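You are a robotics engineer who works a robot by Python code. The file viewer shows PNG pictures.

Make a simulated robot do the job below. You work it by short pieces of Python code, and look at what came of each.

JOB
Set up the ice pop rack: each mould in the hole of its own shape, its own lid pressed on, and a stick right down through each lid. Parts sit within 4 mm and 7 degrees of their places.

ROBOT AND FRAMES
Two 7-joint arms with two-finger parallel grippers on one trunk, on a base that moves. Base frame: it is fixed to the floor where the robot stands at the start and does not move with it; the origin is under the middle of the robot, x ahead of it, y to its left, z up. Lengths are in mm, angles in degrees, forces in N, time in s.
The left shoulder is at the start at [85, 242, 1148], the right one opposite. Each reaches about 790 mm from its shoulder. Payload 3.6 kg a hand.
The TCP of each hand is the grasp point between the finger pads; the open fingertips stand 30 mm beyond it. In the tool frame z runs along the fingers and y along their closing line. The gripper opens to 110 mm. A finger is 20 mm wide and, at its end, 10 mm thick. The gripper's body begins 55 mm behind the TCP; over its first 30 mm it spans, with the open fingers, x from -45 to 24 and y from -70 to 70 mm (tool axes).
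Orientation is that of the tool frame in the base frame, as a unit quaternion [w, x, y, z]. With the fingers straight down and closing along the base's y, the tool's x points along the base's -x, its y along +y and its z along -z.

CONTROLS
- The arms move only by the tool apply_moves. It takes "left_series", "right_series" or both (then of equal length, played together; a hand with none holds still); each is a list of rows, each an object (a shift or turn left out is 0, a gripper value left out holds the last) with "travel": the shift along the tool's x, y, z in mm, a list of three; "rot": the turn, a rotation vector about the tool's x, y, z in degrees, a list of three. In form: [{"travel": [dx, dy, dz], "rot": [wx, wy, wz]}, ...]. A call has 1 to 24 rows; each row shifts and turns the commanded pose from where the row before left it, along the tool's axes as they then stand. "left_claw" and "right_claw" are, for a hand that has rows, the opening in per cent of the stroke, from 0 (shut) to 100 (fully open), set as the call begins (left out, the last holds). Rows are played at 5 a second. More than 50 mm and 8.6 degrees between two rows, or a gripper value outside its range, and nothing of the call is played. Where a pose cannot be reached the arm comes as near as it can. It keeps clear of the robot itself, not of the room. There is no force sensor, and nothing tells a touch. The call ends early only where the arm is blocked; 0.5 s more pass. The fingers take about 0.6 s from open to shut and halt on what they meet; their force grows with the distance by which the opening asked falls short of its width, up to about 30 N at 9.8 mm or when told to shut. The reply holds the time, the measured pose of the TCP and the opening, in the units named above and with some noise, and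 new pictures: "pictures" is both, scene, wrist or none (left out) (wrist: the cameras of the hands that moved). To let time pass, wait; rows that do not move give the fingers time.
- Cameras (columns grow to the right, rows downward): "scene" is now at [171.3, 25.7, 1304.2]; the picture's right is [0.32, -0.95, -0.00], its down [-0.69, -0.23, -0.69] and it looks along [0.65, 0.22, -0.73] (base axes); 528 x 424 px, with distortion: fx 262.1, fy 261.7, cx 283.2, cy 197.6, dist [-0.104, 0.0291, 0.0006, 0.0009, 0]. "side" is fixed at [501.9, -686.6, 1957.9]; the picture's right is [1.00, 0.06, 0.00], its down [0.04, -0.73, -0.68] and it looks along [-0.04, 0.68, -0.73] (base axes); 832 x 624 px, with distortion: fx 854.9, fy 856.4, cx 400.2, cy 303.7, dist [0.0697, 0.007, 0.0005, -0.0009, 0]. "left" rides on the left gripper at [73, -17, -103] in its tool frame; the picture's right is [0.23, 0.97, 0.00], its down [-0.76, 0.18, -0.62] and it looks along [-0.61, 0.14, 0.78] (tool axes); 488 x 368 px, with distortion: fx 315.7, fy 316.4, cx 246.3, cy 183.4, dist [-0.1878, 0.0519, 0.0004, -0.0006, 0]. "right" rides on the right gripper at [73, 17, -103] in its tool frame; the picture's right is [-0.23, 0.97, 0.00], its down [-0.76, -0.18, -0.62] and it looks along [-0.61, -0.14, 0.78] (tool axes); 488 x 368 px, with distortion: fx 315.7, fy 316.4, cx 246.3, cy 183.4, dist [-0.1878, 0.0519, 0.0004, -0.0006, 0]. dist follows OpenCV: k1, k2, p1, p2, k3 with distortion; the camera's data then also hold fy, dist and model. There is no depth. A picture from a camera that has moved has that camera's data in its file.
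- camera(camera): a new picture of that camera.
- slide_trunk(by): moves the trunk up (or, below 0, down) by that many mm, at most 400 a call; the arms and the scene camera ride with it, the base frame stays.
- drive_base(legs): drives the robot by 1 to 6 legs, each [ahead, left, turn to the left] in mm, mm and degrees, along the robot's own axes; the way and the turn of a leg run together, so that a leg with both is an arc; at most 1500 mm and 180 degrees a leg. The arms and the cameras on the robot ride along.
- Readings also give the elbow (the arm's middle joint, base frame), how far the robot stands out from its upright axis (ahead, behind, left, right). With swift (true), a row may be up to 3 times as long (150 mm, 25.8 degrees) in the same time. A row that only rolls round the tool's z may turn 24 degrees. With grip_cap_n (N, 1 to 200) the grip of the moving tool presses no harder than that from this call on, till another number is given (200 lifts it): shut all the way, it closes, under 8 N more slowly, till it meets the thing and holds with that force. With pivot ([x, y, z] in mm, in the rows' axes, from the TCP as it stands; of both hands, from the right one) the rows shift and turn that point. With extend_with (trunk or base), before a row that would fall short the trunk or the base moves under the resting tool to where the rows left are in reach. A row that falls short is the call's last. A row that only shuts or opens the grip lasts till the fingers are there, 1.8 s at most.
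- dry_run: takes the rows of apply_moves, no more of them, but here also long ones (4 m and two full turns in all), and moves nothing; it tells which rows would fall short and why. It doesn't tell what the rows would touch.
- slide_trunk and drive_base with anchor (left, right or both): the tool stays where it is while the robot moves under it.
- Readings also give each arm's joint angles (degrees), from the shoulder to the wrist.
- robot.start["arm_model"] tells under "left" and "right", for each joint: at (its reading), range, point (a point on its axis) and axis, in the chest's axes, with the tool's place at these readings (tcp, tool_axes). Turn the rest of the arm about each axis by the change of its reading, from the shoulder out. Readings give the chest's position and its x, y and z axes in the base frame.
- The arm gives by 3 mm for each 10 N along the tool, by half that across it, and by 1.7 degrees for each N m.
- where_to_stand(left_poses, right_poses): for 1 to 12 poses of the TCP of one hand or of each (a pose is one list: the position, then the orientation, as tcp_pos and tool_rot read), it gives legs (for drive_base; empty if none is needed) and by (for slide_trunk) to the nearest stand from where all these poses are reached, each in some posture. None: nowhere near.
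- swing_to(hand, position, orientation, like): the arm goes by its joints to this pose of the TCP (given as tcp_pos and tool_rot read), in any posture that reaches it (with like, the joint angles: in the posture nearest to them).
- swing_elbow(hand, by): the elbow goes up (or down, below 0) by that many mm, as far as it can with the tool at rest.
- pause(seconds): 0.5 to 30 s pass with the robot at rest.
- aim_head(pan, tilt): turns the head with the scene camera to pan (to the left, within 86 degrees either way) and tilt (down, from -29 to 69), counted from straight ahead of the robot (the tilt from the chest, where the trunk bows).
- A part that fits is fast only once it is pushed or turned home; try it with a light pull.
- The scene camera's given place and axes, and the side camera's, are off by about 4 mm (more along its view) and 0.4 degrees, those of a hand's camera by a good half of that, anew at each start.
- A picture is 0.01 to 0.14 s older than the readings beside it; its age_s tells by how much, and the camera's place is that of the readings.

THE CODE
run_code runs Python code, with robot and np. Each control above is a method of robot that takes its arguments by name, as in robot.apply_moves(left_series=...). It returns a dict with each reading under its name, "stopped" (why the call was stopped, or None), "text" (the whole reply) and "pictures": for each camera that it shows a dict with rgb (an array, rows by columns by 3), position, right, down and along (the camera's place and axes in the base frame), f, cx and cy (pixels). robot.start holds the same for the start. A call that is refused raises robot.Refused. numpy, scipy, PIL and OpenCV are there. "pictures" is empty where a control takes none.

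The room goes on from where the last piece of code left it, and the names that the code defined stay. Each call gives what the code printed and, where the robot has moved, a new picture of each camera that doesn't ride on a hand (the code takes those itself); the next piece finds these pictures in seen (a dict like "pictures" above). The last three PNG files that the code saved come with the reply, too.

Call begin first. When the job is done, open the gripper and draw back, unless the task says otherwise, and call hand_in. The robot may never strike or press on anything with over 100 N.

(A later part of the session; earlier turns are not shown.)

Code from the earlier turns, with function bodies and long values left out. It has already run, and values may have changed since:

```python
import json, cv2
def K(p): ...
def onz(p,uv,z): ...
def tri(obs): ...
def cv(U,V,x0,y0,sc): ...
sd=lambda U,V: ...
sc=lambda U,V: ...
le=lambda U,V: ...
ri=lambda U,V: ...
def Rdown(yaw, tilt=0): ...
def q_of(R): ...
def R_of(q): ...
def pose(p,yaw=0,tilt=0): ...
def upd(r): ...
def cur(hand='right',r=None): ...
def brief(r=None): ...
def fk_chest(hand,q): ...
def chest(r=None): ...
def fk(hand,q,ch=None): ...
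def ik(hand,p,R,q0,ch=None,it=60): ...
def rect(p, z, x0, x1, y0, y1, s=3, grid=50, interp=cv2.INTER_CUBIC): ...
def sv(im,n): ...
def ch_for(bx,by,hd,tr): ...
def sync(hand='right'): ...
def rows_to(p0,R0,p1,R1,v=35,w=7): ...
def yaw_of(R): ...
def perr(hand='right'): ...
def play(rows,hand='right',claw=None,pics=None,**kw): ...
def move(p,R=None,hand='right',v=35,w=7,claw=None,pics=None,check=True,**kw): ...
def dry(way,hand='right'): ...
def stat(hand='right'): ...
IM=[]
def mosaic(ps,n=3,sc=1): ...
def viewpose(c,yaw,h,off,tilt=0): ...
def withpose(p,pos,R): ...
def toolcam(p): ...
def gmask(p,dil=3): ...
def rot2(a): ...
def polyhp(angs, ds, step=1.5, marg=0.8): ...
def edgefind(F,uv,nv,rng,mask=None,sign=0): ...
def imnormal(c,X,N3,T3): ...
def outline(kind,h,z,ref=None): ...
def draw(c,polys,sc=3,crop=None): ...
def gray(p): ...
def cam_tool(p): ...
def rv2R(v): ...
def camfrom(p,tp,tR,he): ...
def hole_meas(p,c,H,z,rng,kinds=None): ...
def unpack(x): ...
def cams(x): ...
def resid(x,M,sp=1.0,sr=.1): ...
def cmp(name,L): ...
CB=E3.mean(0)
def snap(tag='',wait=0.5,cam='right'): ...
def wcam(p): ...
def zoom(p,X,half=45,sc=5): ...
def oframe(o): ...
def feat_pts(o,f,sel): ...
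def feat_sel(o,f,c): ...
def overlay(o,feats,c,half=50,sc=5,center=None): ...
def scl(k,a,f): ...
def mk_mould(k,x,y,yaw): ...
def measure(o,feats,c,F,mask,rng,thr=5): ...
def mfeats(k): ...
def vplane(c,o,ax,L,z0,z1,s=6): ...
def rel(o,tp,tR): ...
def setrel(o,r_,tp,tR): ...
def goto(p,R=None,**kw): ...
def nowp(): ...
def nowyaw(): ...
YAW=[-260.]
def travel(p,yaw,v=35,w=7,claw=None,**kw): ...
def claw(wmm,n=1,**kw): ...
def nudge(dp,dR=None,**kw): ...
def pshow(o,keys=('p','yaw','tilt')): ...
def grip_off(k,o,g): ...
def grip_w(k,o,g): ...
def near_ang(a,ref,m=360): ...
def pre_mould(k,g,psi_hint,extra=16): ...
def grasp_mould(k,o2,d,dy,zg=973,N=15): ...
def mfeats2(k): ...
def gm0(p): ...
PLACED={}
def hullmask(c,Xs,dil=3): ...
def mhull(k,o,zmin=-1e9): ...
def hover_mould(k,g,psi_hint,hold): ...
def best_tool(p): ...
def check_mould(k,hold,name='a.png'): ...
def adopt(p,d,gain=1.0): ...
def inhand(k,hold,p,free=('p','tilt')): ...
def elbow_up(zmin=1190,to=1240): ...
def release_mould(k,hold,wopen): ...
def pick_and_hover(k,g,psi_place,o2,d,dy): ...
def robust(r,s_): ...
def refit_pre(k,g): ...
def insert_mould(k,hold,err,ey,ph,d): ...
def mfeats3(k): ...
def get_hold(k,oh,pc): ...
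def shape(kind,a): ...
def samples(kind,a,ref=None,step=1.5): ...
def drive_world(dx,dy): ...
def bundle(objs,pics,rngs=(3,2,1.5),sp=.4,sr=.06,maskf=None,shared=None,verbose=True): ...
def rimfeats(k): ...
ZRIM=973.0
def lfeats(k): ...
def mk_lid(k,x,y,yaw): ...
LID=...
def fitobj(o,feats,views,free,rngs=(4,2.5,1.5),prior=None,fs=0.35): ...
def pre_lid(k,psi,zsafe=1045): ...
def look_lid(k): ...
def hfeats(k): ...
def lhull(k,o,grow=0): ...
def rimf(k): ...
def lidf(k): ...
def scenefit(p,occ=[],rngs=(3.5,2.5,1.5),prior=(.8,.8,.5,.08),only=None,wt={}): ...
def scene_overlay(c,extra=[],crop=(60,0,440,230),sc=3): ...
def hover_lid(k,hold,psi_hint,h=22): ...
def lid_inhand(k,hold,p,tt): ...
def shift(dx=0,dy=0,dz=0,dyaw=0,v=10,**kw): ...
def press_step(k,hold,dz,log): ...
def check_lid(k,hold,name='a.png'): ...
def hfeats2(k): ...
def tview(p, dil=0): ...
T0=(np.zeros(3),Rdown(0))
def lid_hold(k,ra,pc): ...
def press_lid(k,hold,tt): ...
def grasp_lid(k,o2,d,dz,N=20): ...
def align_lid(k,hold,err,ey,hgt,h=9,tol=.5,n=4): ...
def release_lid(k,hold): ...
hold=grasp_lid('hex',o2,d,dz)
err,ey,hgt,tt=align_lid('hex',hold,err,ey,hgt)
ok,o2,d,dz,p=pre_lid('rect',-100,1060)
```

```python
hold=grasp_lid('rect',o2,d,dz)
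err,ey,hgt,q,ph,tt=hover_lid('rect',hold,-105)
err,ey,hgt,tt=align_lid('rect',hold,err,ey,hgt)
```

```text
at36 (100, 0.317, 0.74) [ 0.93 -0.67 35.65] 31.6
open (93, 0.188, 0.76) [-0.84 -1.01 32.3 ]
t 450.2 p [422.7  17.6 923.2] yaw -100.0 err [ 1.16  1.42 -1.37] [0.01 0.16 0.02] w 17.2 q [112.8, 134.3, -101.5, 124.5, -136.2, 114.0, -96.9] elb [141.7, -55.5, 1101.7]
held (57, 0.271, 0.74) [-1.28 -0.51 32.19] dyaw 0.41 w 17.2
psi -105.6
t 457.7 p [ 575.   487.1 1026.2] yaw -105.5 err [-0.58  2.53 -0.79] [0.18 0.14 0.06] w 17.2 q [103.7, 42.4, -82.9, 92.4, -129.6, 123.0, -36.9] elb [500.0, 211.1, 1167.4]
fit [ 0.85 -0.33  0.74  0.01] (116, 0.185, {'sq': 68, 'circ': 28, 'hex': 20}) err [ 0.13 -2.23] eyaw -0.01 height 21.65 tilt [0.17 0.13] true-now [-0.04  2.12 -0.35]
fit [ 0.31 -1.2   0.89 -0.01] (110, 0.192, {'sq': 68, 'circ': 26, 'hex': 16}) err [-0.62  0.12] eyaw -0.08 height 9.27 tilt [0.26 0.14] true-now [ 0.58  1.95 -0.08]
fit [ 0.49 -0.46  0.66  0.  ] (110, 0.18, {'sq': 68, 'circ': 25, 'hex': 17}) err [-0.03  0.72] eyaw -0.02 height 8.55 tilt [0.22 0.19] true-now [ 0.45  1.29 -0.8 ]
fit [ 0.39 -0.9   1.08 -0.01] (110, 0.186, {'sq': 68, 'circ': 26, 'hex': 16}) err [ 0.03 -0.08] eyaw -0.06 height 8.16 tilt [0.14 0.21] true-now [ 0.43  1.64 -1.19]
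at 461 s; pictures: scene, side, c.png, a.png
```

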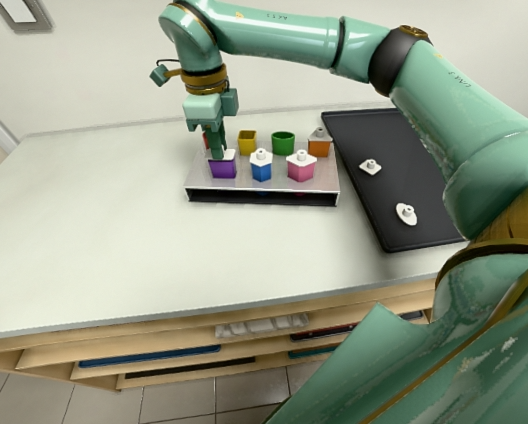

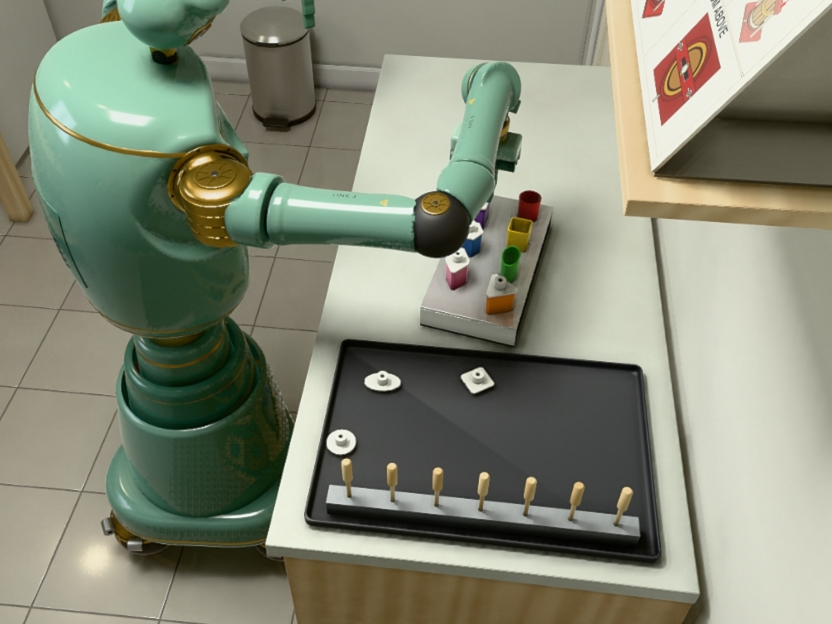

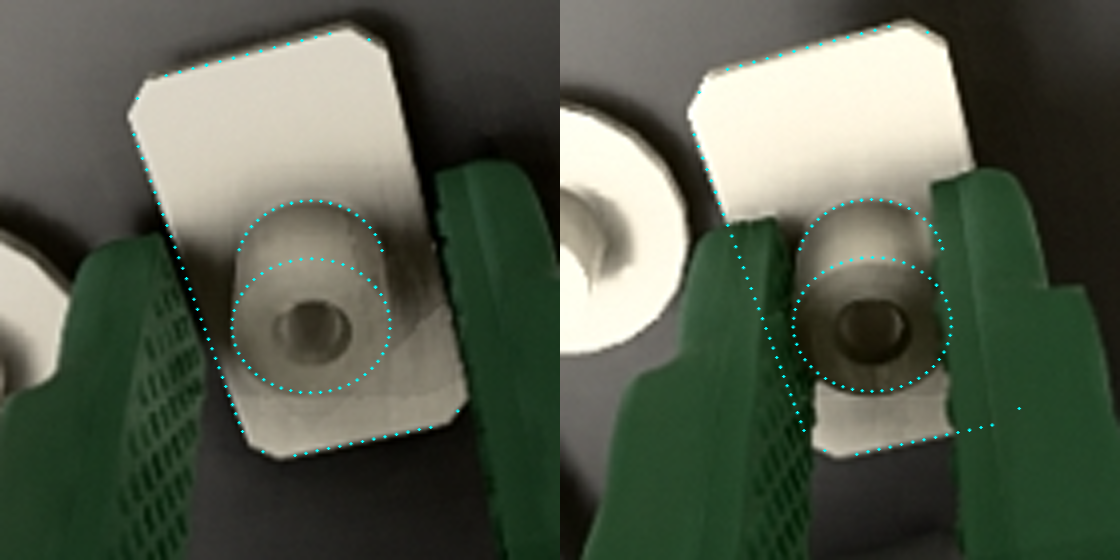

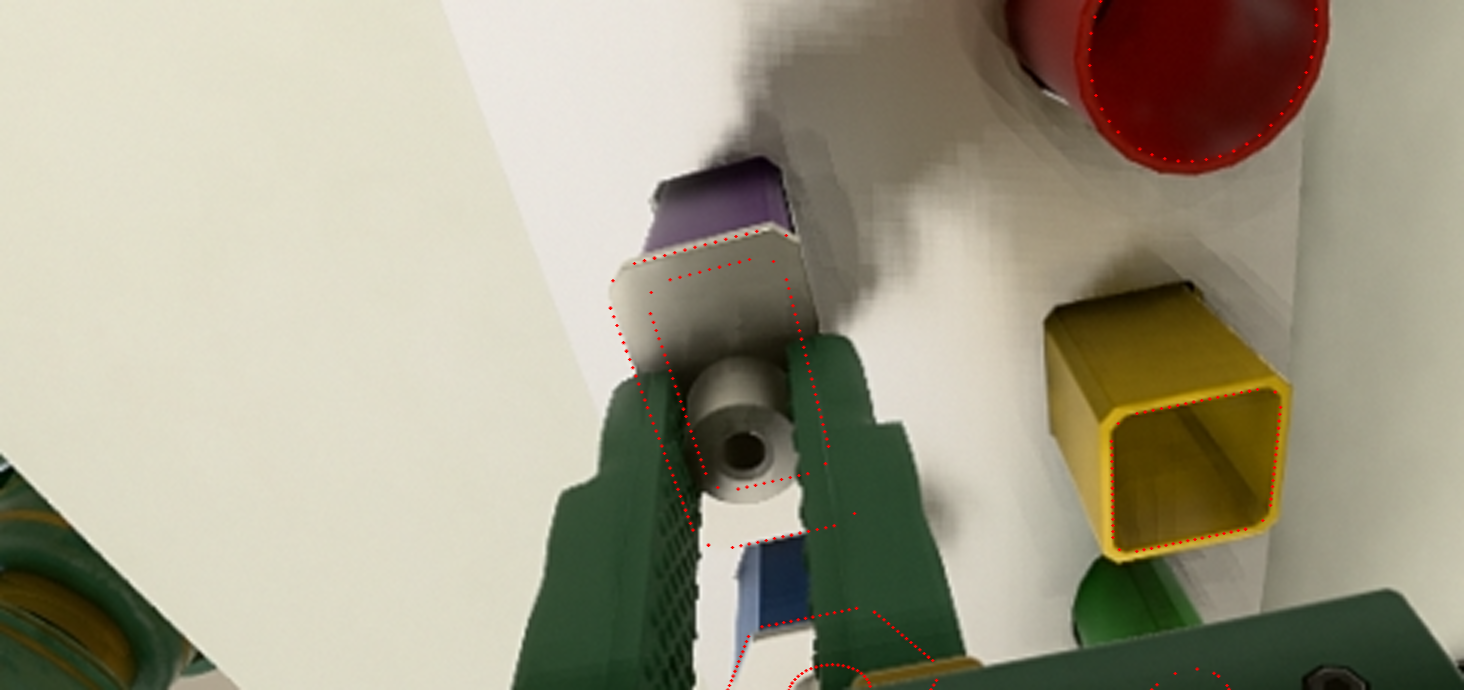

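```python
press_lid('rect',hold,tt)
```

```text
cmd h 4.0 h 4.90 read h 4.78 slip -0.98 xy [-0.37  0.4 ] tilt [0.19 0.13] (110, 0.224) w 17.2
cmd h 0.0 h 1.43 read h 1.23 slip -1.02 xy [-0.19  0.6 ] tilt [0.22 0.08] (107, 0.196) w 17.2
cmd h -6.5 h 1.33 read h 1.01 slip -1.02 xy [-0.47  1.03] tilt [ 0.26 -0.05] (106, 0.195) w 17.2
cmd h 11.5 h 12.14 read h 11.41 slip -1.05 xy [-0.18  1.05] tilt [0.22 0.1 ] (115, 0.212) w 17.2
cmd h -0.5 h 1.16 read h 0.70 slip -1.02 xy [0.25 0.28] tilt [0.16 0.09] (107, 0.197) w 17.2
at 469 s; pictures: scene, side, c.png
```

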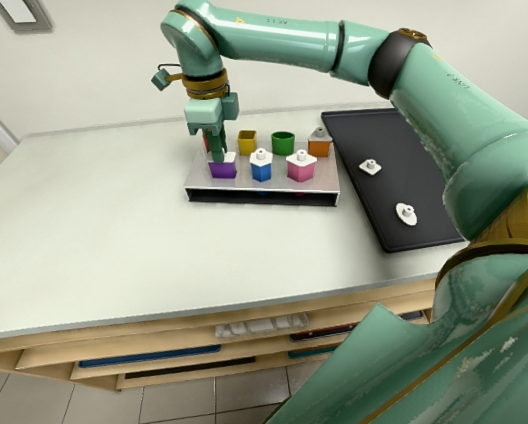

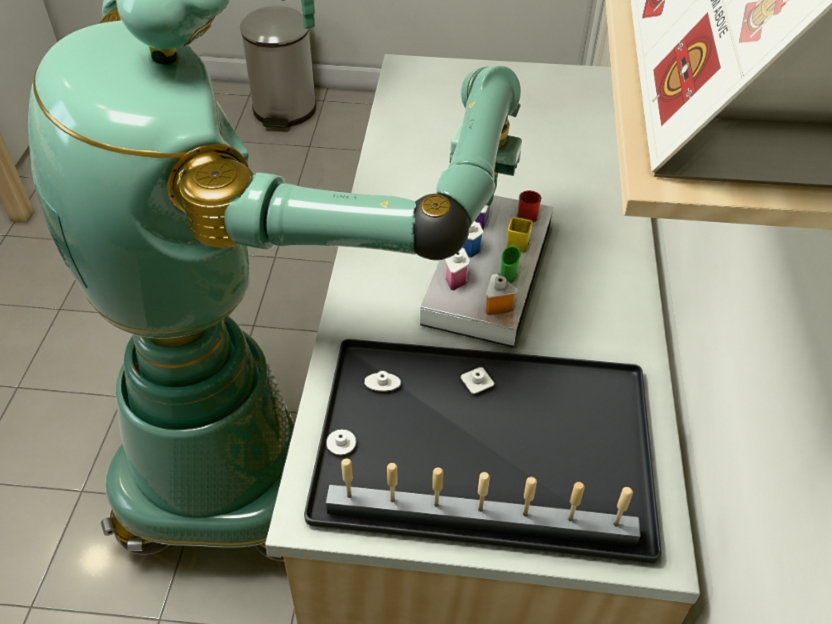

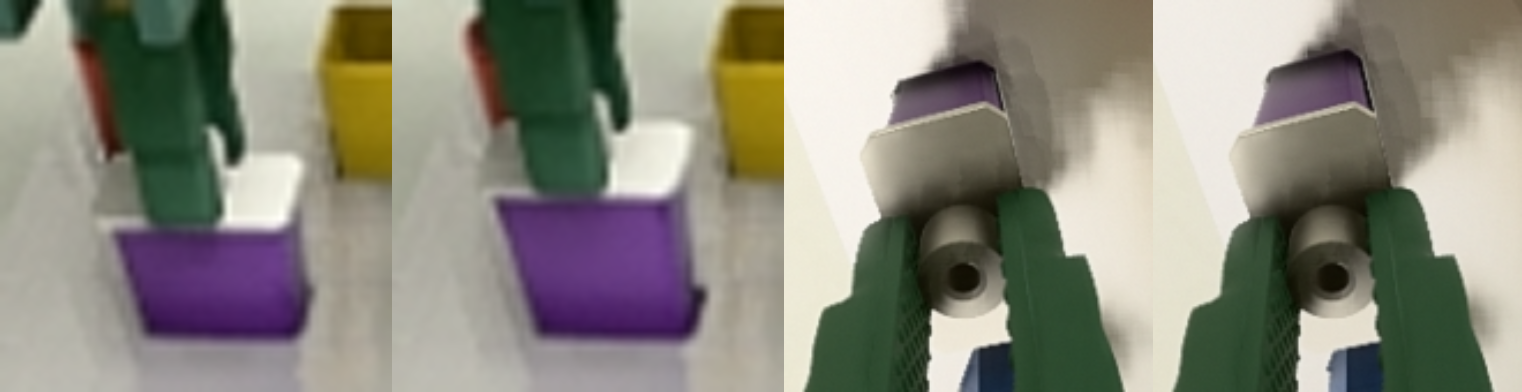

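```python
release_lid('rect',hold)
elbow_up(1200,1230)
print(dry([([500,200,1060],-150),([371.6,25,1060],-175),([371.6,25,923],-175)]))
travel([500,200,1065],-150)
ok,o2,d,dz,p=pre_lid('circ',-175,1060)
```

```text
lid on rect (53, 0.346, 0.85) [-0.55  0.89  0.08] (131, 0.197, {'sq': 68, 'circ': 24, 'oval': 2, 'hex': 37})
every row is in reach
t 479.4 p [370.1  25.7 950.9] yaw -174.7 err [-1.21  1.34 -0.9 ] [0.1  0.35 0.27] w 32.2 q [114.0, 143.8, -95.2, 133.7, -139.5, 124.8, -29.2] elb [92.3, -42.9, 1096.2]
(115, 0.354, 0.68) p [370.42  26.56 891.99] yaw [0] tilt [0 0]
ok True rel [-0.68  1.11 58.54] corr [-0.53 -1.61]
at 480 s; pictures: scene, side, b.png, a.png
```

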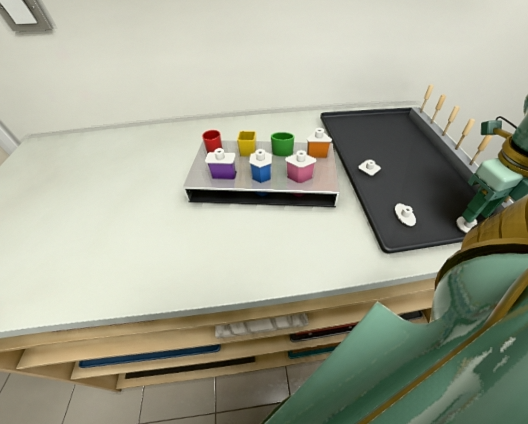

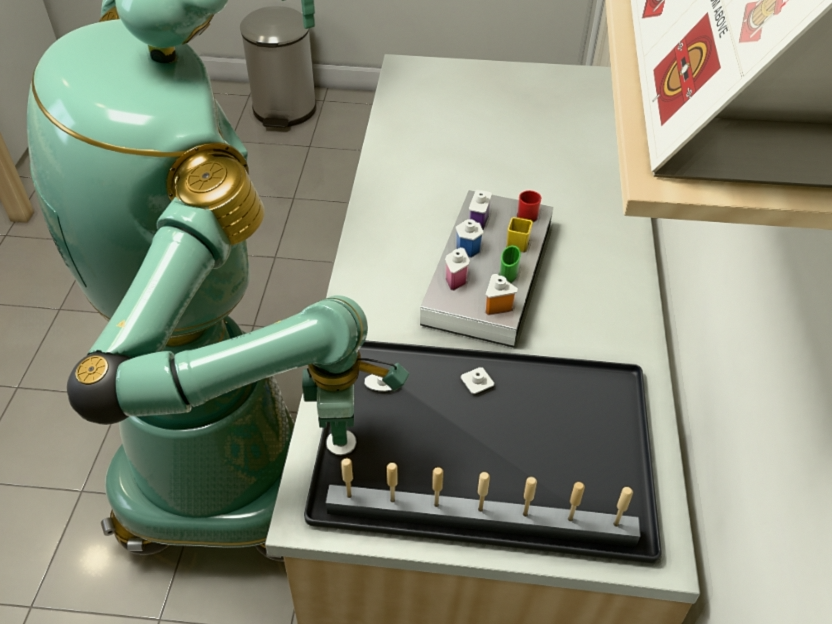

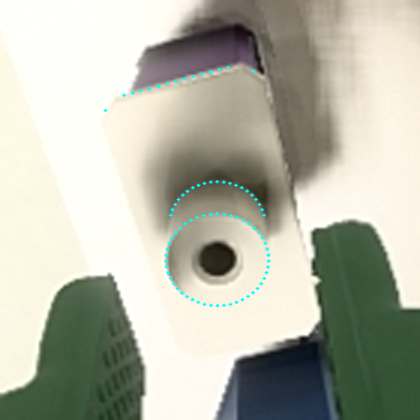

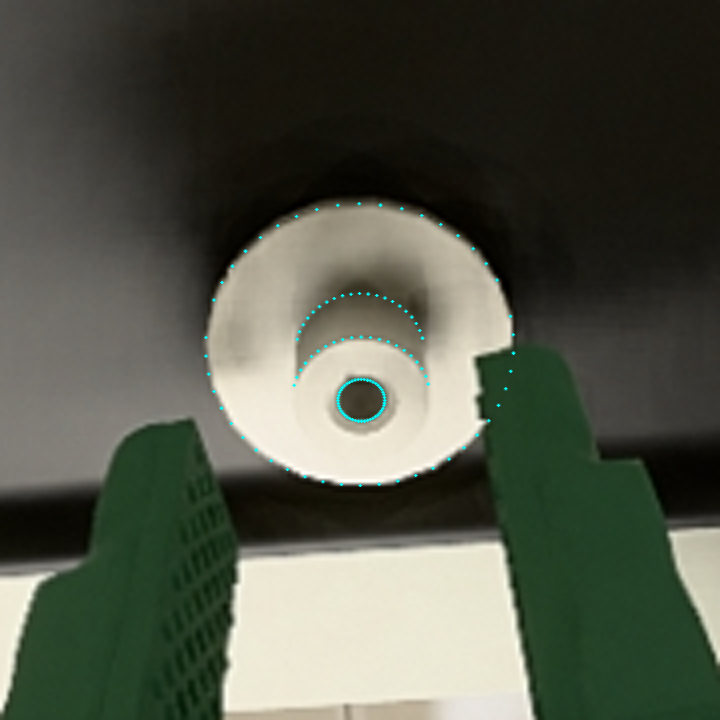

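```python
hold=grasp_lid('circ',o2,d,dz)
p0=nowp(); travel([p0[0]+30,p0[1]+60,1000],YAW[0]); travel([450,200,1055],-160)
err,ey,hgt,q,ph,tt=hover_lid('circ',hold,-150)
err,ey,hgt,tt=align_lid('circ',hold,err,ey,hgt)
```

```text
at36 (85, 0.384, 0.61) [-0.57 -0.45 35.61] 32.2
open (75, 0.541, 0.53) [-0.67 -0.65 32.07]
t 485.0 p [369.8  24.8 923.2] yaw -174.7 err [-0.41  2.11 -1.35] [-0.01  0.34  0.27] w 16.9 q [110.3, 144.1, -100.0, 133.0, -136.0, 113.6, -23.3] elb [87.7, -41.4, 1102.4]
held (44, 0.309, 0.61) [-1.34 -0.49 32.03] dyaw 0.00 w 16.9
psi -150.0
t 493.8 p [ 661.7  503.5 1026.1] yaw -150.1 err [-1.88  1.48 -0.73] [ 0.17 -0.19 -0.09] w 16.9 q [105.2, 32.2, -86.1, 63.5, -130.4, 120.5, -9.8] elb [498.6, 265.0, 1178.9]
fit [ 0.62 -1.08  0.1   0.02] (93, 0.083, {'sq': 64, 'circ': 2, 'rect': 27}) err [ 0.48 -1.68] eyaw 0.00 height 21.16 tilt [ 0.22 -0.04] true-now [-0.51  1.54 -0.84]
fit [-0.73 -0.14  0.28 -0.01] (57, 0.055, {'sq': 54, 'rect': 3}) err [-0.62 -0.55] eyaw 0.00 height 9.35 tilt [ 0.19 -0.09] true-now [ 0.08  2.11 -0.49]
fit [-0.01 -1.68  0.66  0.01] (57, 0.075, {'sq': 54, 'rect': 3}) err [ 0.07 -0.01] eyaw 0.00 height 8.51 tilt [ 0.17 -0.02] true-now [-0.13  1.96 -1.33]
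at 497 s; pictures: scene, side, c.png, a.png
```

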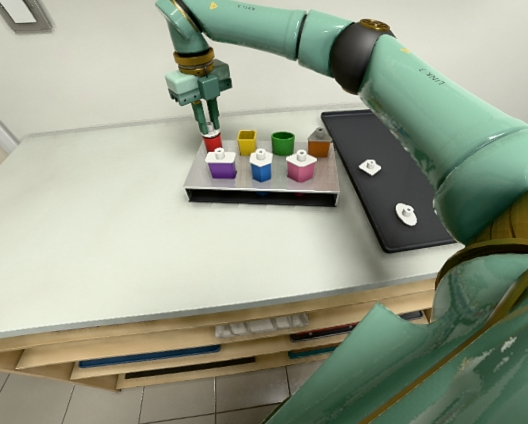

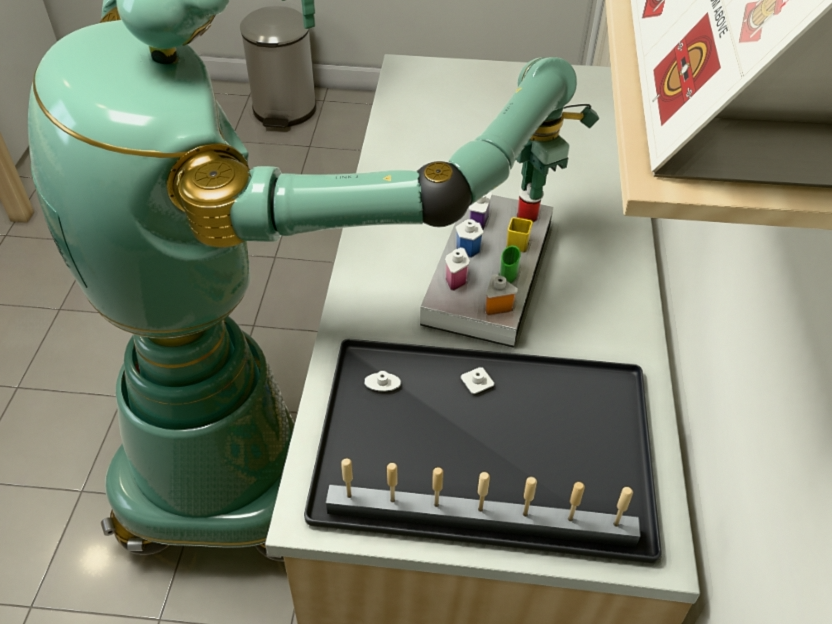

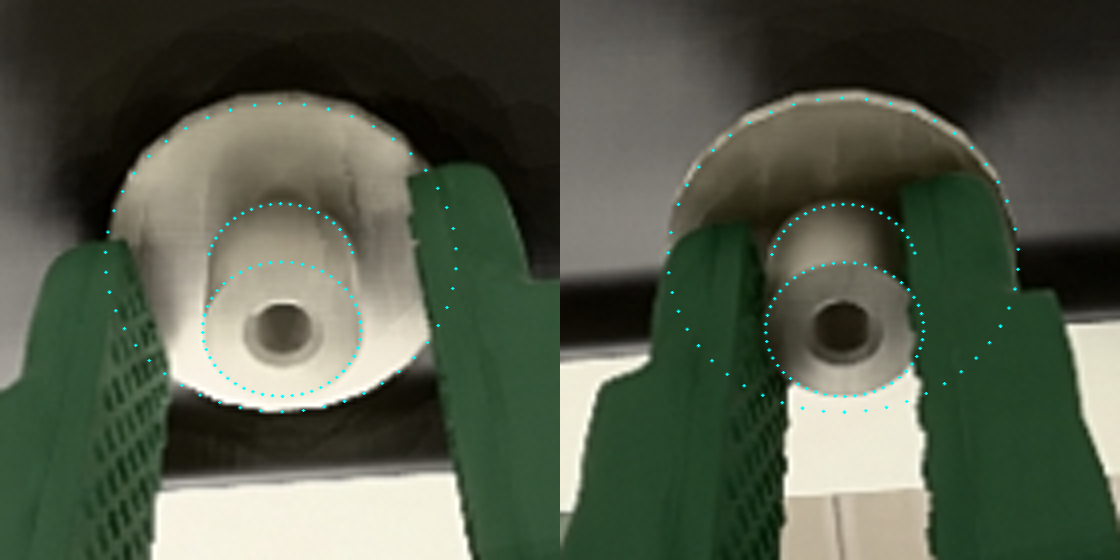

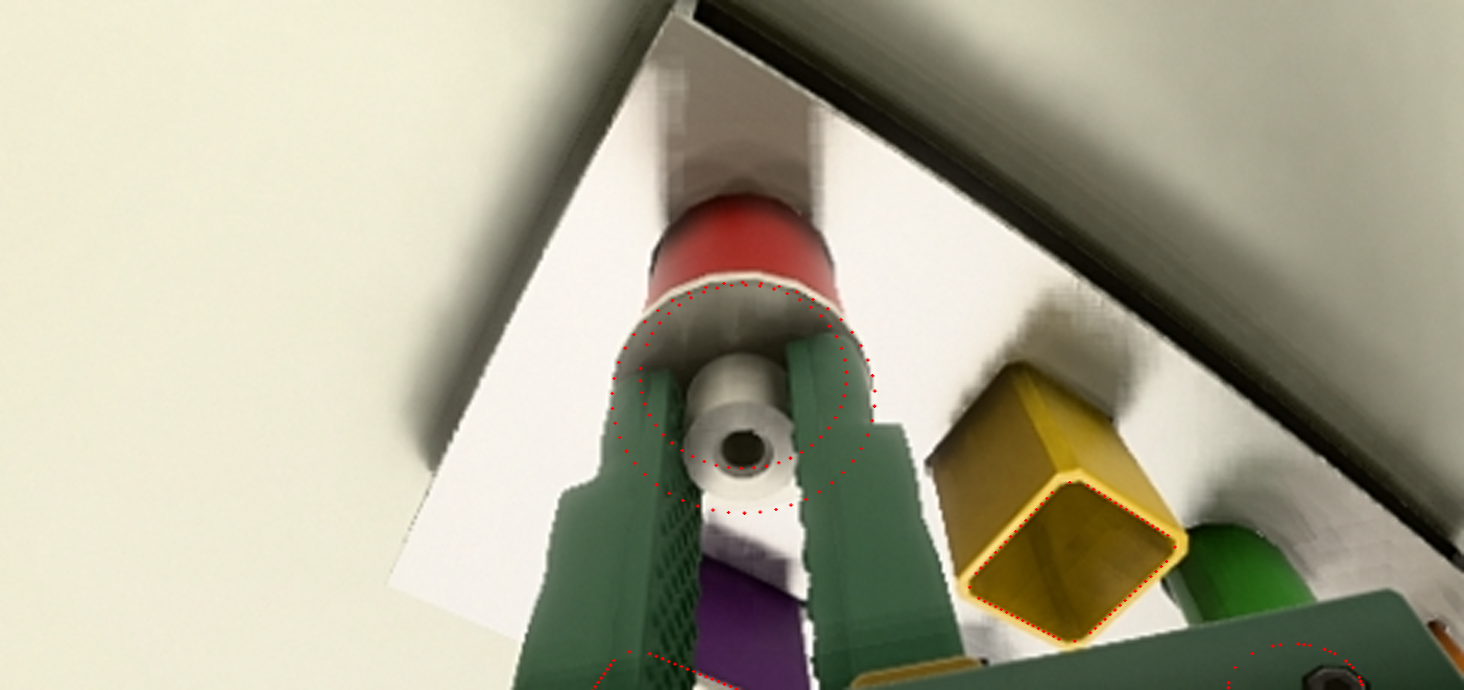

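```python
press_lid('circ',hold,tt)
```

```text
cmd h 4.0 h 7.01 read h 6.75 slip -0.07 xy [0.26 0.17] tilt [ 0.38 -0.32] (51, 0.068) w 16.9
cmd h 0.0 h 6.56 read h 6.62 slip -0.17 xy [0.71 0.51] tilt [ 0.55 -0.48] (46, 0.05) w 16.9
Traceback (most recent call last):
  File "code78", line 2, in <module>
    press_lid('circ',hold,tt)
    ~~~~~~~~~^^^^^^^^^^^^^^^^
  File "code69", line 12, in press_lid
    if h_>3.2: sv(mosaic([p['rgb'][30:200,170:330] for p in log],2,3),'a.png'); raise RuntimeError('lid high')
                                                                                ^^^^^^^^^^^^^^^^^^^^^^^^^^^^^^
RuntimeError: lid high
at 499 s; pictures: scene, side, a.png
```

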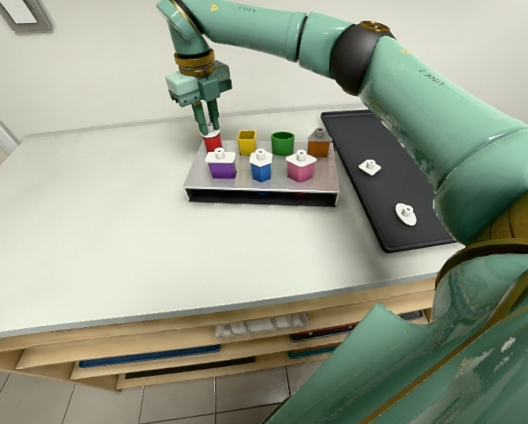

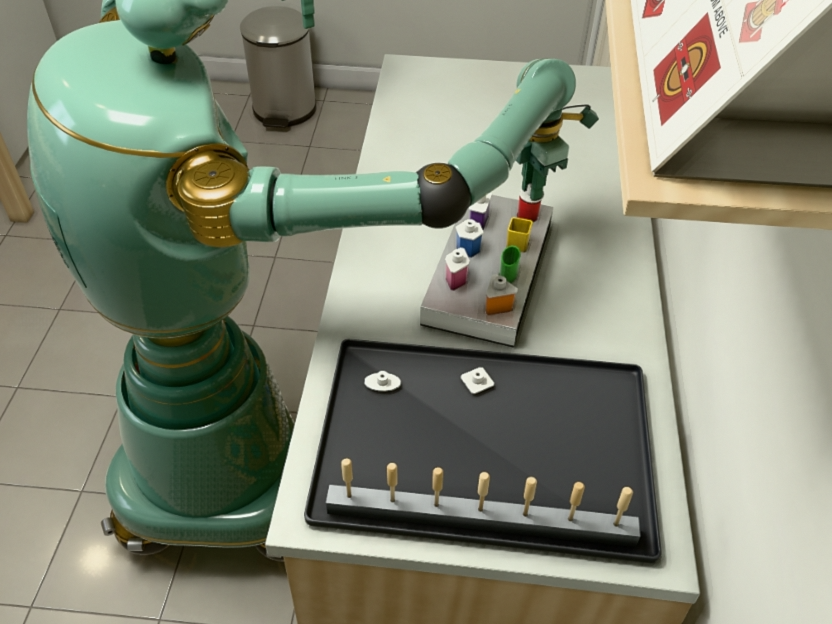

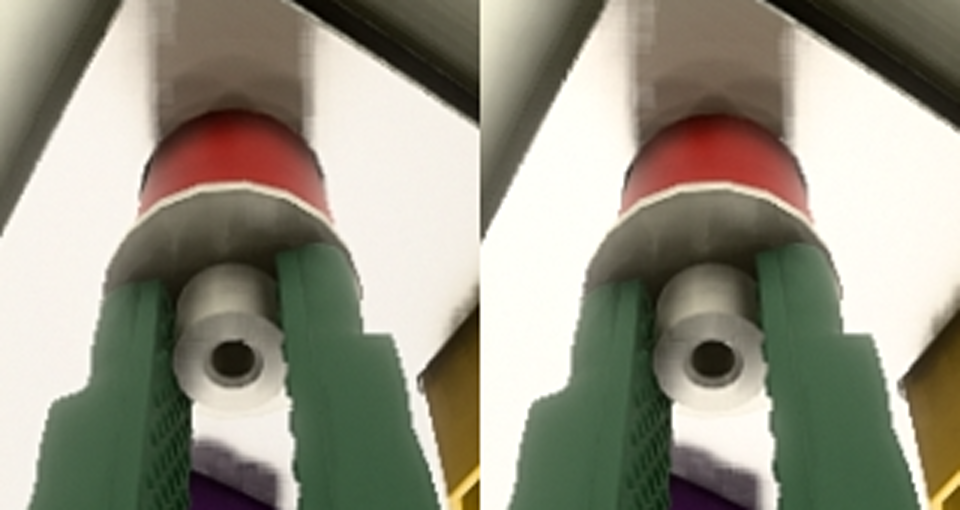

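```python
shift(0,0,12,v=4,check=False); shift(0,0,25)
xt=Rdown(YAW[0])[:,0]
res=[]; ims=[]
for off in (25,15):
    pos=np.array(PLACED['circ']['p'][:2])-off*xt[:2]
    travel([*pos,ZRIM+30+hold[0][2]],YAW[0]); p=snap('redrim'); oh=setrel(LID['circ'],hold,*best_tool(p))
    d,q,tt,c=scenefit(p,lhull('circ',oh),only=['sq','oval']); m=gmask(p,1)|hullmask(c,lhull('circ',setrel(LID['circ'],hold,*tt)),1)
    ft=[('ring','circ','si','zt','near',1),('ring','circ','si','zt','far',1),('ring','circ','so','zt','far',-2)]
    o=fitobj(PLACED['circ'],ft,[(c,m)],[('p',0),('p',1)],rngs=(3,2,1.5)); print(d,q); pshow(o); print(np.array(o['p'])-PLACED['circ']['p']); ims.append(overlay(o,ft,c,70,5))
sv(np.hstack(ims),'a.png')
```

```text
[-0.52 -0.32 -0.46 -0.09] (93, 0.105, {'sq': 67, 'oval': 26})
(53, 0.404, 0.72) p [662.61 502.43 973.08] yaw [-14.47] tilt [0 0]
[0.13 0.06 0.  ]
[ 0.76 -0.55 -0.16 -0.03] (84, 0.074, {'sq': 66, 'oval': 18})
(42, 0.396, 0.74) p [662.49 502.31 973.08] yaw [-14.47] tilt [0 0]
[ 0.01 -0.07  0.  ]
at 504 s; pictures: scene, side, a.png
```

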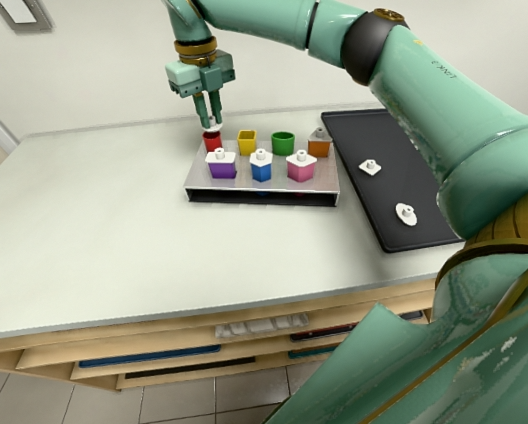

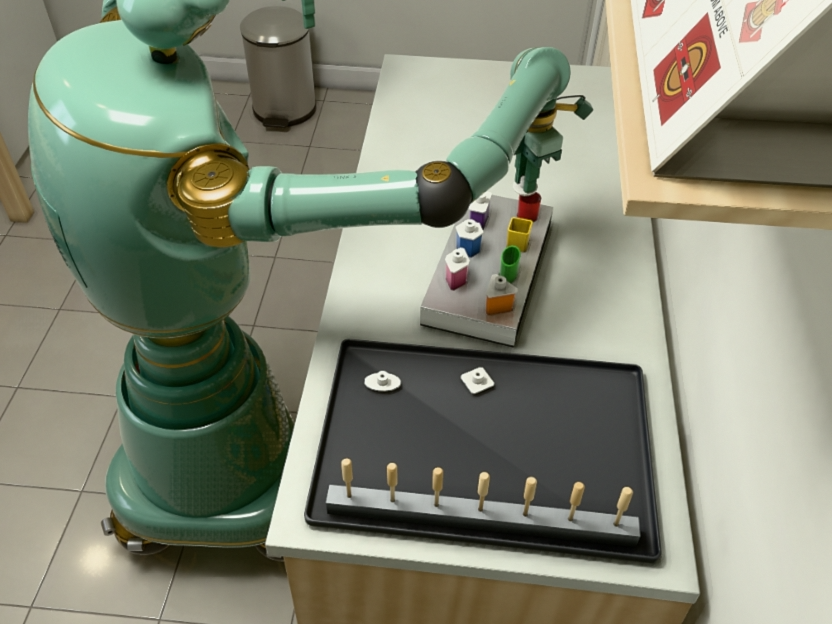

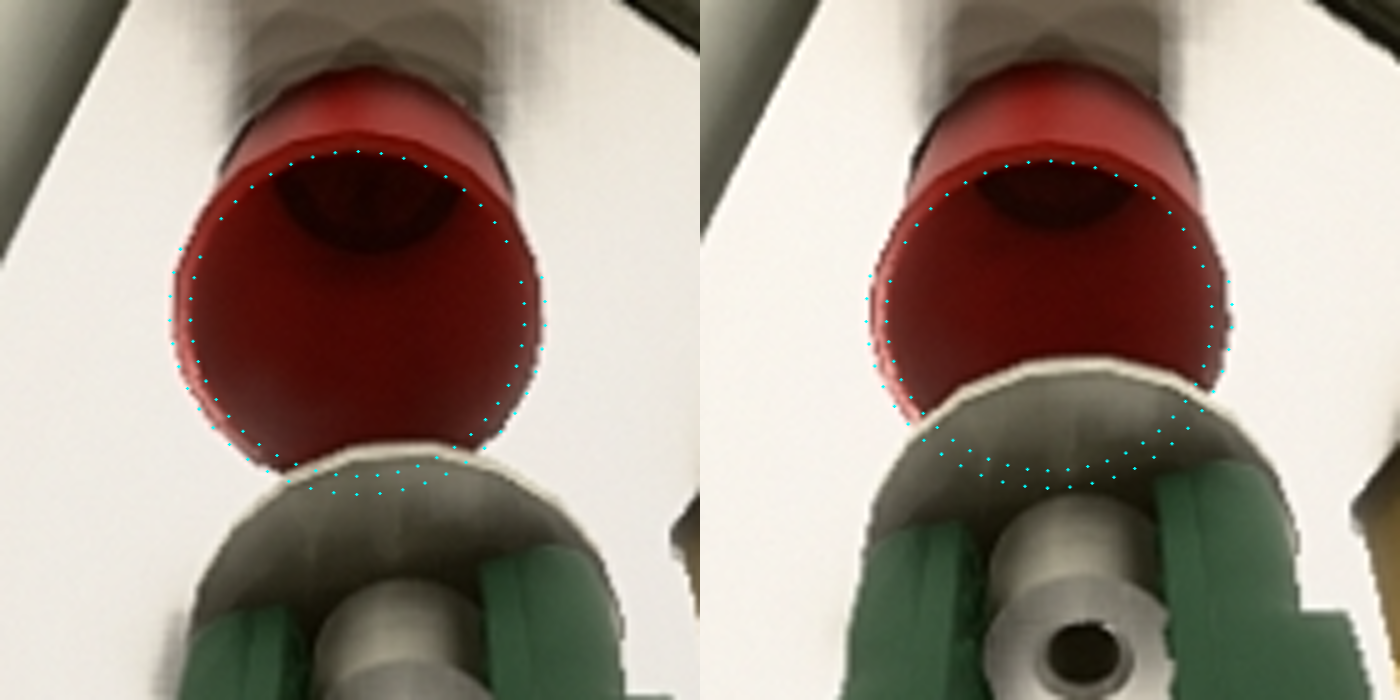

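```python
_shape2=shape
def shape(kind,a):
    if kind[0]=='c' and kind[1:].isdigit():
        n=int(kind[1:]); return polyhp((np.arange(n)+.5)*360/n,[a[0]*np.cos(np.pi/n)]*n)
    return _shape2(kind,a)
def radial(c,o,z,r0,angs,sign,F=None):
    p,R=oframe(o); t=np.radians(angs); X=np.c_[r0*np.cos(t),r0*np.sin(t),np.full(len(t),z)]+p; N=np.c_[np.cos(t),np.sin(t),0*t]; T=np.c_[-np.sin(t),np.cos(t),0*t]
    uv,nv=imnormal(c,X,N,T); off,st=edgefind(F,uv,nv,2.,None,sign); Y=onz(c,uv+nv*off[:,None],p[2]+z); return np.linalg.norm(Y[:,:2]-p[:2],axis=1),st
def phase(angs,r,st):
    out=[]
    for n in(16,18,20,24):
        t=np.radians(angs); A=np.c_[np.ones(len(t)),np.cos(t),np.sin(t),np.cos(2*t),np.sin(2*t),np.cos(n*t),np.sin(n*t)]; w=(st>3)*1.
        s_=np.linalg.lstsq(A*w[:,None],r*w,rcond=None)[0]; out.append((n,round(float(np.hypot(s_[5],s_[6])),3),round(float(np.degrees(np.arctan2(s_[6],s_[5]))/n),1)))
    return out
for p in IM[-2:]:
    oh=setrel(LID['circ'],hold,*best_tool(p)); d,q,tt,c=scenefit(p,lhull('circ',oh),only=['sq','oval']); oh=setrel(LID['circ'],hold,*tt); F=p['rgb'].astype(float)
    angs=np.arange(30-55,30+55,1.)
    r,st=radial(c,PLACED['circ'],0,17.67,angs,1,F.max(2)); print('mould',phase(angs,r,st),r.mean())
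    r,st=radial(c,oh,0,21.5,angs,1,F.mean(2)); print('lid',phase(angs,r,st),r.mean())
# depth of the lid in the hand, from the flange's size
pc=[q_ for q_ in IM if q_['tag']=='lidheld'][-1]; pa=[q_ for q_ in IM if q_['tag']=='lidopen'][-1]
ft=[('ring','circ','sf','z0','far',-1),('ring','circ','sf','zu','near',-1),('ring','circ','rk','hk','all',0)]
o=fitobj(setrel(LID['circ'],hold,*T0),ft,[tview(pa)],['p'],rngs=(2.5,1.5)); pshow(o)
```

```text
mould [(16, 0.017, 5.2), (18, 0.034, -5.0), (20, 0.078, -1.1), (24, 0.007, 2.4)] 17.746381576603987
lid [(16, 0.03, -4.0), (18, 0.04, -9.1), (20, 0.108, -5.9), (24, 0.01, 2.2)] 21.99350678985927
mould [(16, 0.021, 2.7), (18, 0.034, -4.5), (20, 0.083, -1.8), (24, 0.012, 0.0)] 17.633372891518047
lid [(16, 0.038, -3.4), (18, 0.03, -9.3), (20, 0.098, -6.0), (24, 0.016, 0.7)] 21.980973856441658
(71, 0.423, 0.69) p [ -0.5   -0.29 -29.85] yaw [174.75] tilt [0. 0.]
at 504 s; pictures: none, as the robot has not moved
```

```python
hold=(np.array([-0.77,-0.45,31.0]),hold[1])
err,ey,hgt,q,ph,tt=hover_lid('circ',hold,-145.5)
err,ey,hgt,tt=align_lid('circ',hold,err,ey,hgt,h=9.5,tol=.35,n=5)
CB[:3]+=tt[0]-nowp(); log=[]; h0=tt[0][2]-hold[0][2]-ZRIM
h_,ch_,sl0=press_step('circ',hold,h0-5,log)
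```

```text
psi -145.5
t 505.8 p [ 663.   500.6 1025.9] yaw -145.6 err [-0.19  0.72 -1.23] [ 0.11  0.03 -0.06] w 16.8 q [106.0, 32.4, -87.8, 63.4, -128.5, 119.5, -14.1] elb [501.1, 265.4, 1181.3]
fit [ 0.4  -0.35  0.04  0.02] (64, 0.083, {'sq': 49, 'circ': 4, 'rect': 11}) err [-0.3   0.42] eyaw 0.00 height 22.03 tilt [0.14 0.16] true-now [ 0.4  -0.51  0.02]
fit [ 0.2  -0.78  0.38  0.01] (38, 0.065, {'sq': 37, 'rect': 1}) err [ 0.08 -0.11] eyaw 0.00 height 9.35 tilt [0.21 0.14] true-now [ 0.31 -0.45 -0.13]
cmd h 5.0 h 5.27 read h 5.25 slip -0.13 xy [0.29 0.6 ] tilt [0.21 0.15] (33, 0.05) w 16.8
at 509 s; pictures: scene, side, a.png
```

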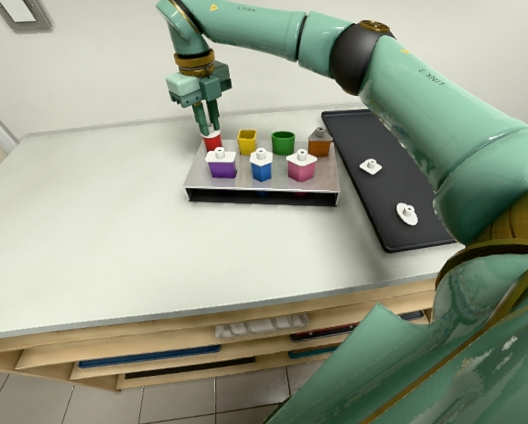

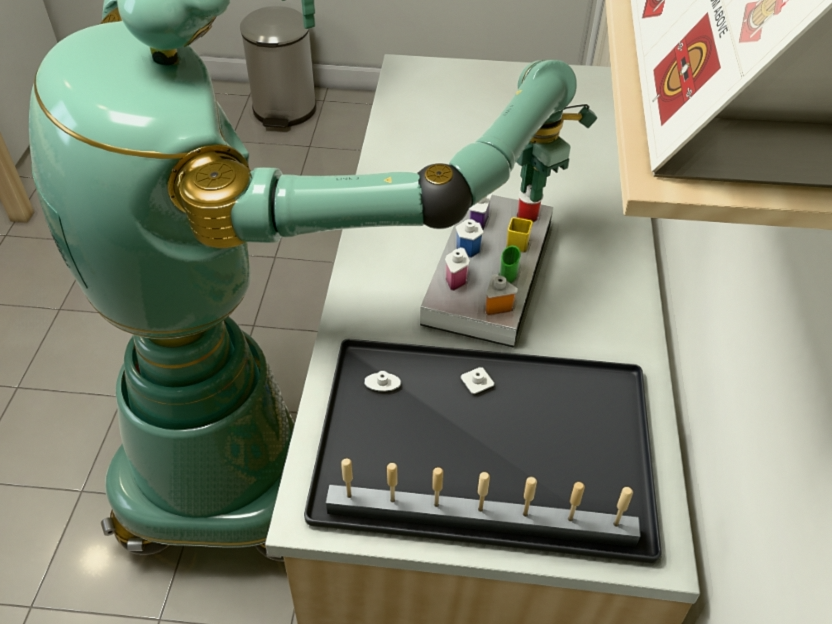

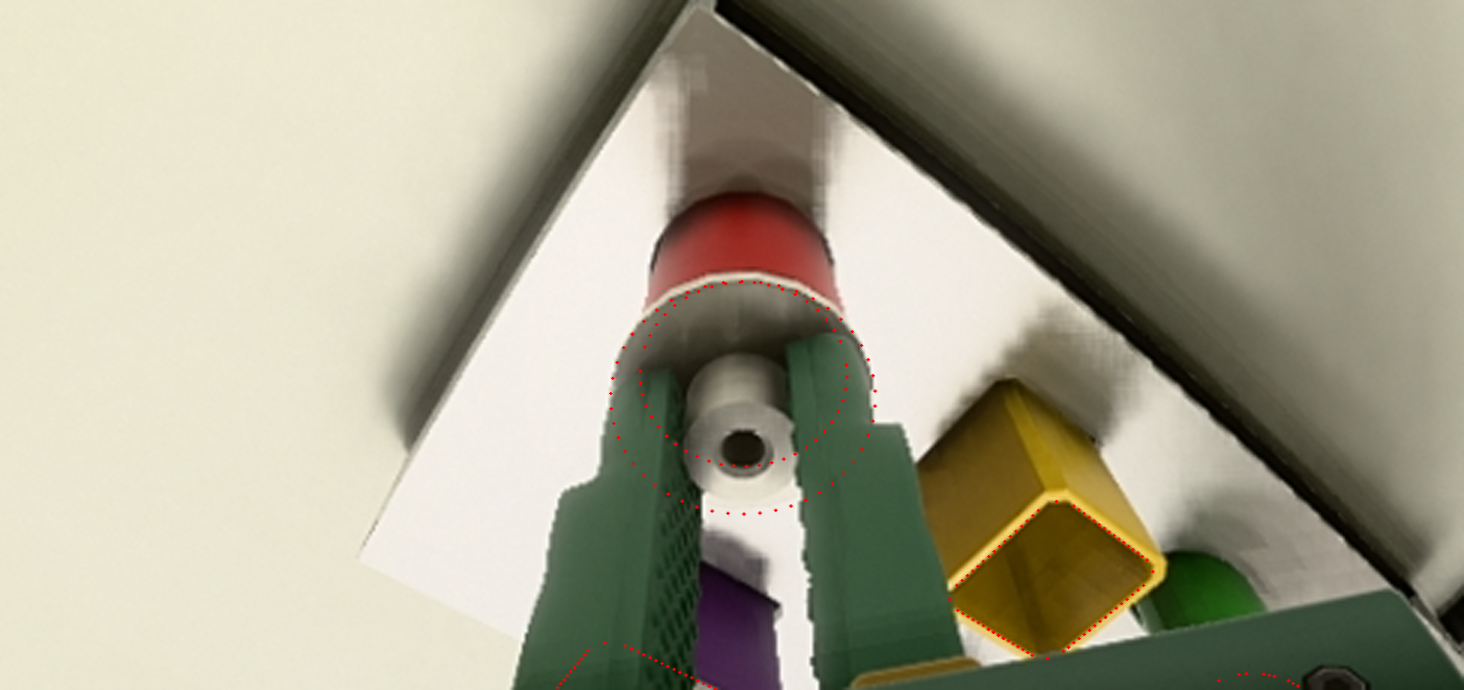

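```python
def finish_press(k,hold,log):
    ch_=nowp()[2]-hold[0][2]-ZRIM
    h_,ch_,sl=press_step(k,hold,ch_,log)
    if h_>3.4: sv(mosaic([p['rgb'][30:200,170:330] for p in log],2,3),'a.png'); raise RuntimeError('lid high')
    h_,ch_,sl=press_step(k,hold,6.5,log); pa=log[-1]
    s1=robot.camera(camera='scene')['pictures']['scene']
    shift(0,0,8,v=4,check=False); press_step(k,hold,-10,log); s2=robot.camera(camera='scene')['pictures']['scene']; pb=log[-1]
    press_step(k,hold,12,log)
    X=np.array(PLACED[k]['p']); sv(np.hstack([zoom(s_,X,28,7) for s_ in (s1,s2)]+[cv2.resize(q_['rgb'][30:200,170:330],(369,392)) for q_ in(pa,pb)]),'c.png')
def press_lid(k,hold,tt):
    CB[:3]+=tt[0]-nowp(); log=[]; h0=tt[0][2]-hold[0][2]-ZRIM
    h_,ch_,sl0=press_step(k,hold,h0-4.5,log)
    if h_>6.2: shift(0,0,5,v=3,check=False); raise RuntimeError('plug on the rim')
    finish_press(k,hold,log)
finish_press('circ',hold,log)
```

```text
cmd h 0.0 h 1.92 read h 1.64 slip -0.05 xy [-0.5   0.05] tilt [0.05 0.13] (31, 0.063) w 16.8
cmd h -6.5 h 2.33 read h 2.24 slip 0.04 xy [-0.56  0.18] tilt [ 0.13 -0.09] (31, 0.05) w 16.8
cmd h 11.5 h 11.65 read h 11.30 slip 0.02 xy [0.1  0.12] tilt [0.08 0.21] (43, 0.064) w 16.8
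cmd h -0.5 h 2.49 read h 2.47 slip 0.07 xy [-0.36  0.34] tilt [0.02 0.14] (31, 0.052) w 16.8
at 517 s; pictures: scene, side, c.png
```

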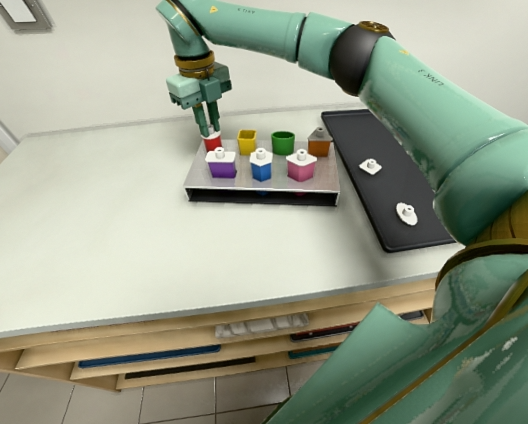

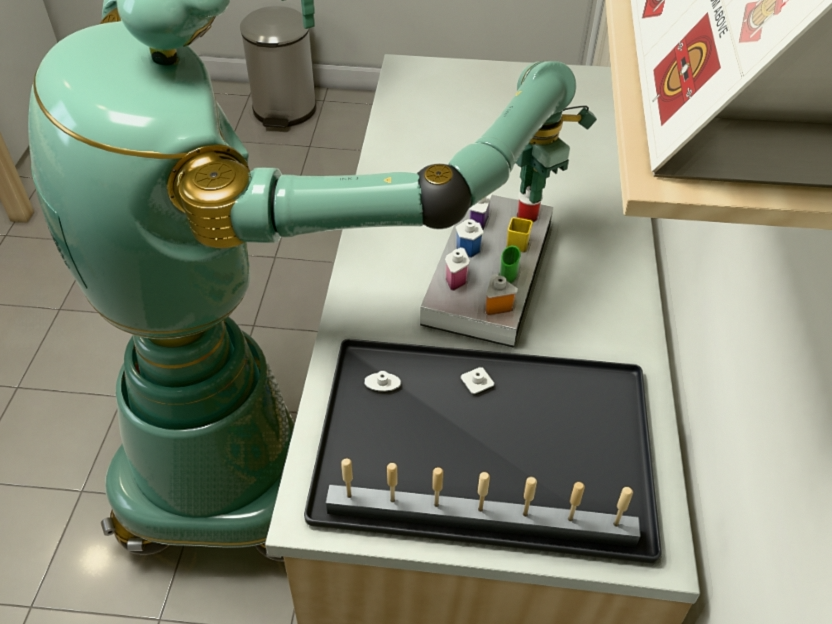

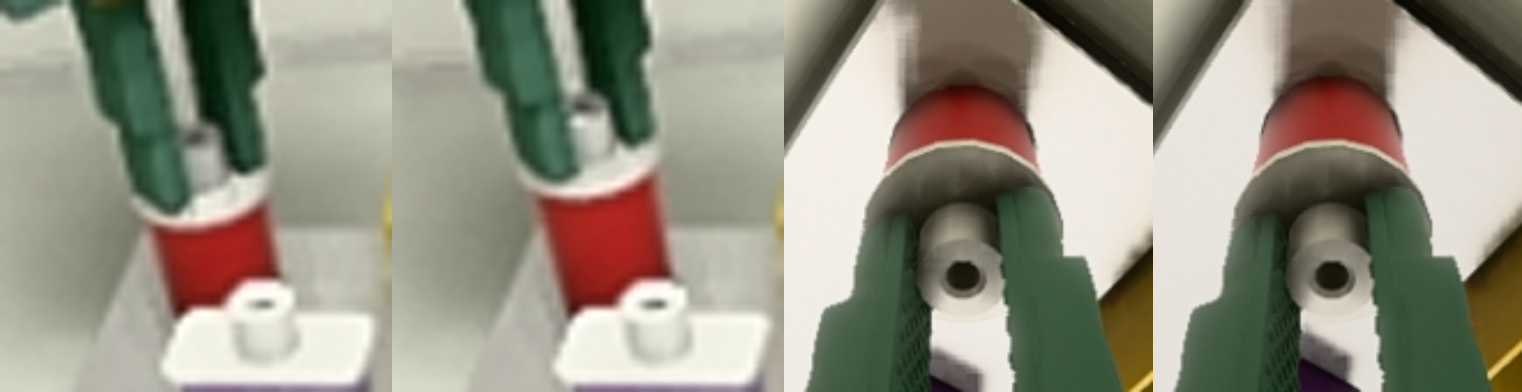

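```python
release_lid('circ',hold)
_lid_hold=lid_hold
def lid_hold(k,ra,pc):
    z=31.0+.2*(ra[0][2]-31.3); return _lid_hold(k,(np.array([ra[0][0]+.55*(ra[0][2]-z),ra[0][1],z]),ra[1]),pc)
elbow_up(1200,1230)
print(dry([([500,200,1060],-110),([424.6,139.4,1060],-90),([424.6,139.4,923],-90)]))
travel([520,220,1065],-110)
ok,o2,d,dz,p=pre_lid('oval',-90,1055)
assert ok
hold=grasp_lid('oval',o2,d,dz)
err,ey,hgt,q,ph,tt=hover_lid('oval',hold,-195)
err,ey,hgt,tt=align_lid('oval',hold,err,ey,hgt,h=9.5,tol=.35,n=5)
```

```text
lid on circ (47, 0.402, 0.68) [-0.51  0.    0.05] (74, 0.055, {'sq': 33, 'rect': 41})
every row is in reach
t 525.9 p [423.9 141.8 948.5] yaw -90.0 err [-0.38  2.99 -3.3 ] [-0.    0.32 -0.  ] w 32.3 q [117.3, 120.8, -102.7, 140.2, -135.5, 121.3, -81.7] elb [217.4, -59.1, 1101.4]
(104, 0.289, 0.68) p [423.51 139.23 892.5 ] yaw [-0.39] tilt [0 0]
ok True rel [-4.07 -0.41 57.89] corr [ 0.04 -4.07]
at36 (93, 0.368, 0.74) [ 1.27 -0.51 35.28] 32.3
open (85, 0.394, 0.74) [ 0.81 -1.11 31.  ]
t 531.1 p [423.4 137.9 923.4] yaw -90.0 err [-0.86  1.88 -2.12] [-0.    0.16 -0.  ] w 17.0 q [117.5, 122.2, -108.0, 139.7, -137.2, 116.3, -80.5] elb [211.5, -57.5, 1095.4]
held (71, 0.476, 0.59) [ 0.43 -0.41 30.88] dyaw 0.49 w 17.0
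psi -194.7
t 538.7 p [ 623.8  353.1 1024.4] yaw 165.5 err [ 0.78  2.31 -1.28] [-0.14 -0.21  0.19] w 17.0 q [104.9, 61.3, -83.9, 94.5, -130.5, 124.1, 34.6] elb [469.2, 111.5, 1164.7]
fit [-0.06  0.5  -0.25  0.  ] (309, 0.306, {'sq': 68, 'tri': 92, 'dia': 27, 'circ': 48, 'rect': 60, 'oval': 1, 'hex': 13}) err [-0.27 -3.2 ] eyaw -0.16 height 19.57 tilt [-0.1  -0.13] true-now [ 0.19  3.26 -2.43]
fit [ 0.41 -0.38  0.32  0.  ] (232, 0.27, {'sq': 68, 'tri': 68, 'dia': 16, 'circ': 43, 'rect': 31, 'hex': 6}) err [-0.49 -0.12] eyaw -0.18 height 9.42 tilt [-0.03 -0.16] true-now [ 0.66  3.33 -2.52]
fit [ 0.38  1.51  0.05 -0.04] (280, 0.297, {'sq': 68, 'tri': 115, 'dia': 17, 'circ': 40, 'rect': 33, 'hex': 7}) err [0.27 0.59] eyaw -0.11 height 10.17 tilt [-0.12 -0.13] true-now [ 0.27  2.77 -1.76]
fit [ 0.33  1.53  0.12 -0.03] (283, 0.291, {'sq': 68, 'tri': 117, 'dia': 17, 'circ': 41, 'rect': 33, 'hex': 7}) err [0.27 0.52] eyaw -0.12 height 10.13 tilt [-0.12 -0.13] true-now [ 0.07  2.43 -1.8 ]
fit [ 0.24 -0.18  0.21 -0.01] (256, 0.277, {'sq': 68, 'tri': 89, 'dia': 17, 'circ': 42, 'rect': 33, 'hex': 7}) err [ 0.25 -0.35] eyaw -0.15 height 9.69 tilt [-0.06 -0.1 ] true-now [-0.07  2.9  -2.25]
fit [ 0.24 -0.15  0.16 -0.01] (256, 0.278, {'sq': 68, 'tri': 89, 'dia': 17, 'circ': 42, 'rect': 33, 'hex': 7}) err [ 0.21 -0.38] eyaw -0.16 height 9.73 tilt [-0.05 -0.1 ] true-now [-0.21  3.17 -2.2 ]
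at 544 s; pictures: scene, side, b.png, c.png, a.png
```

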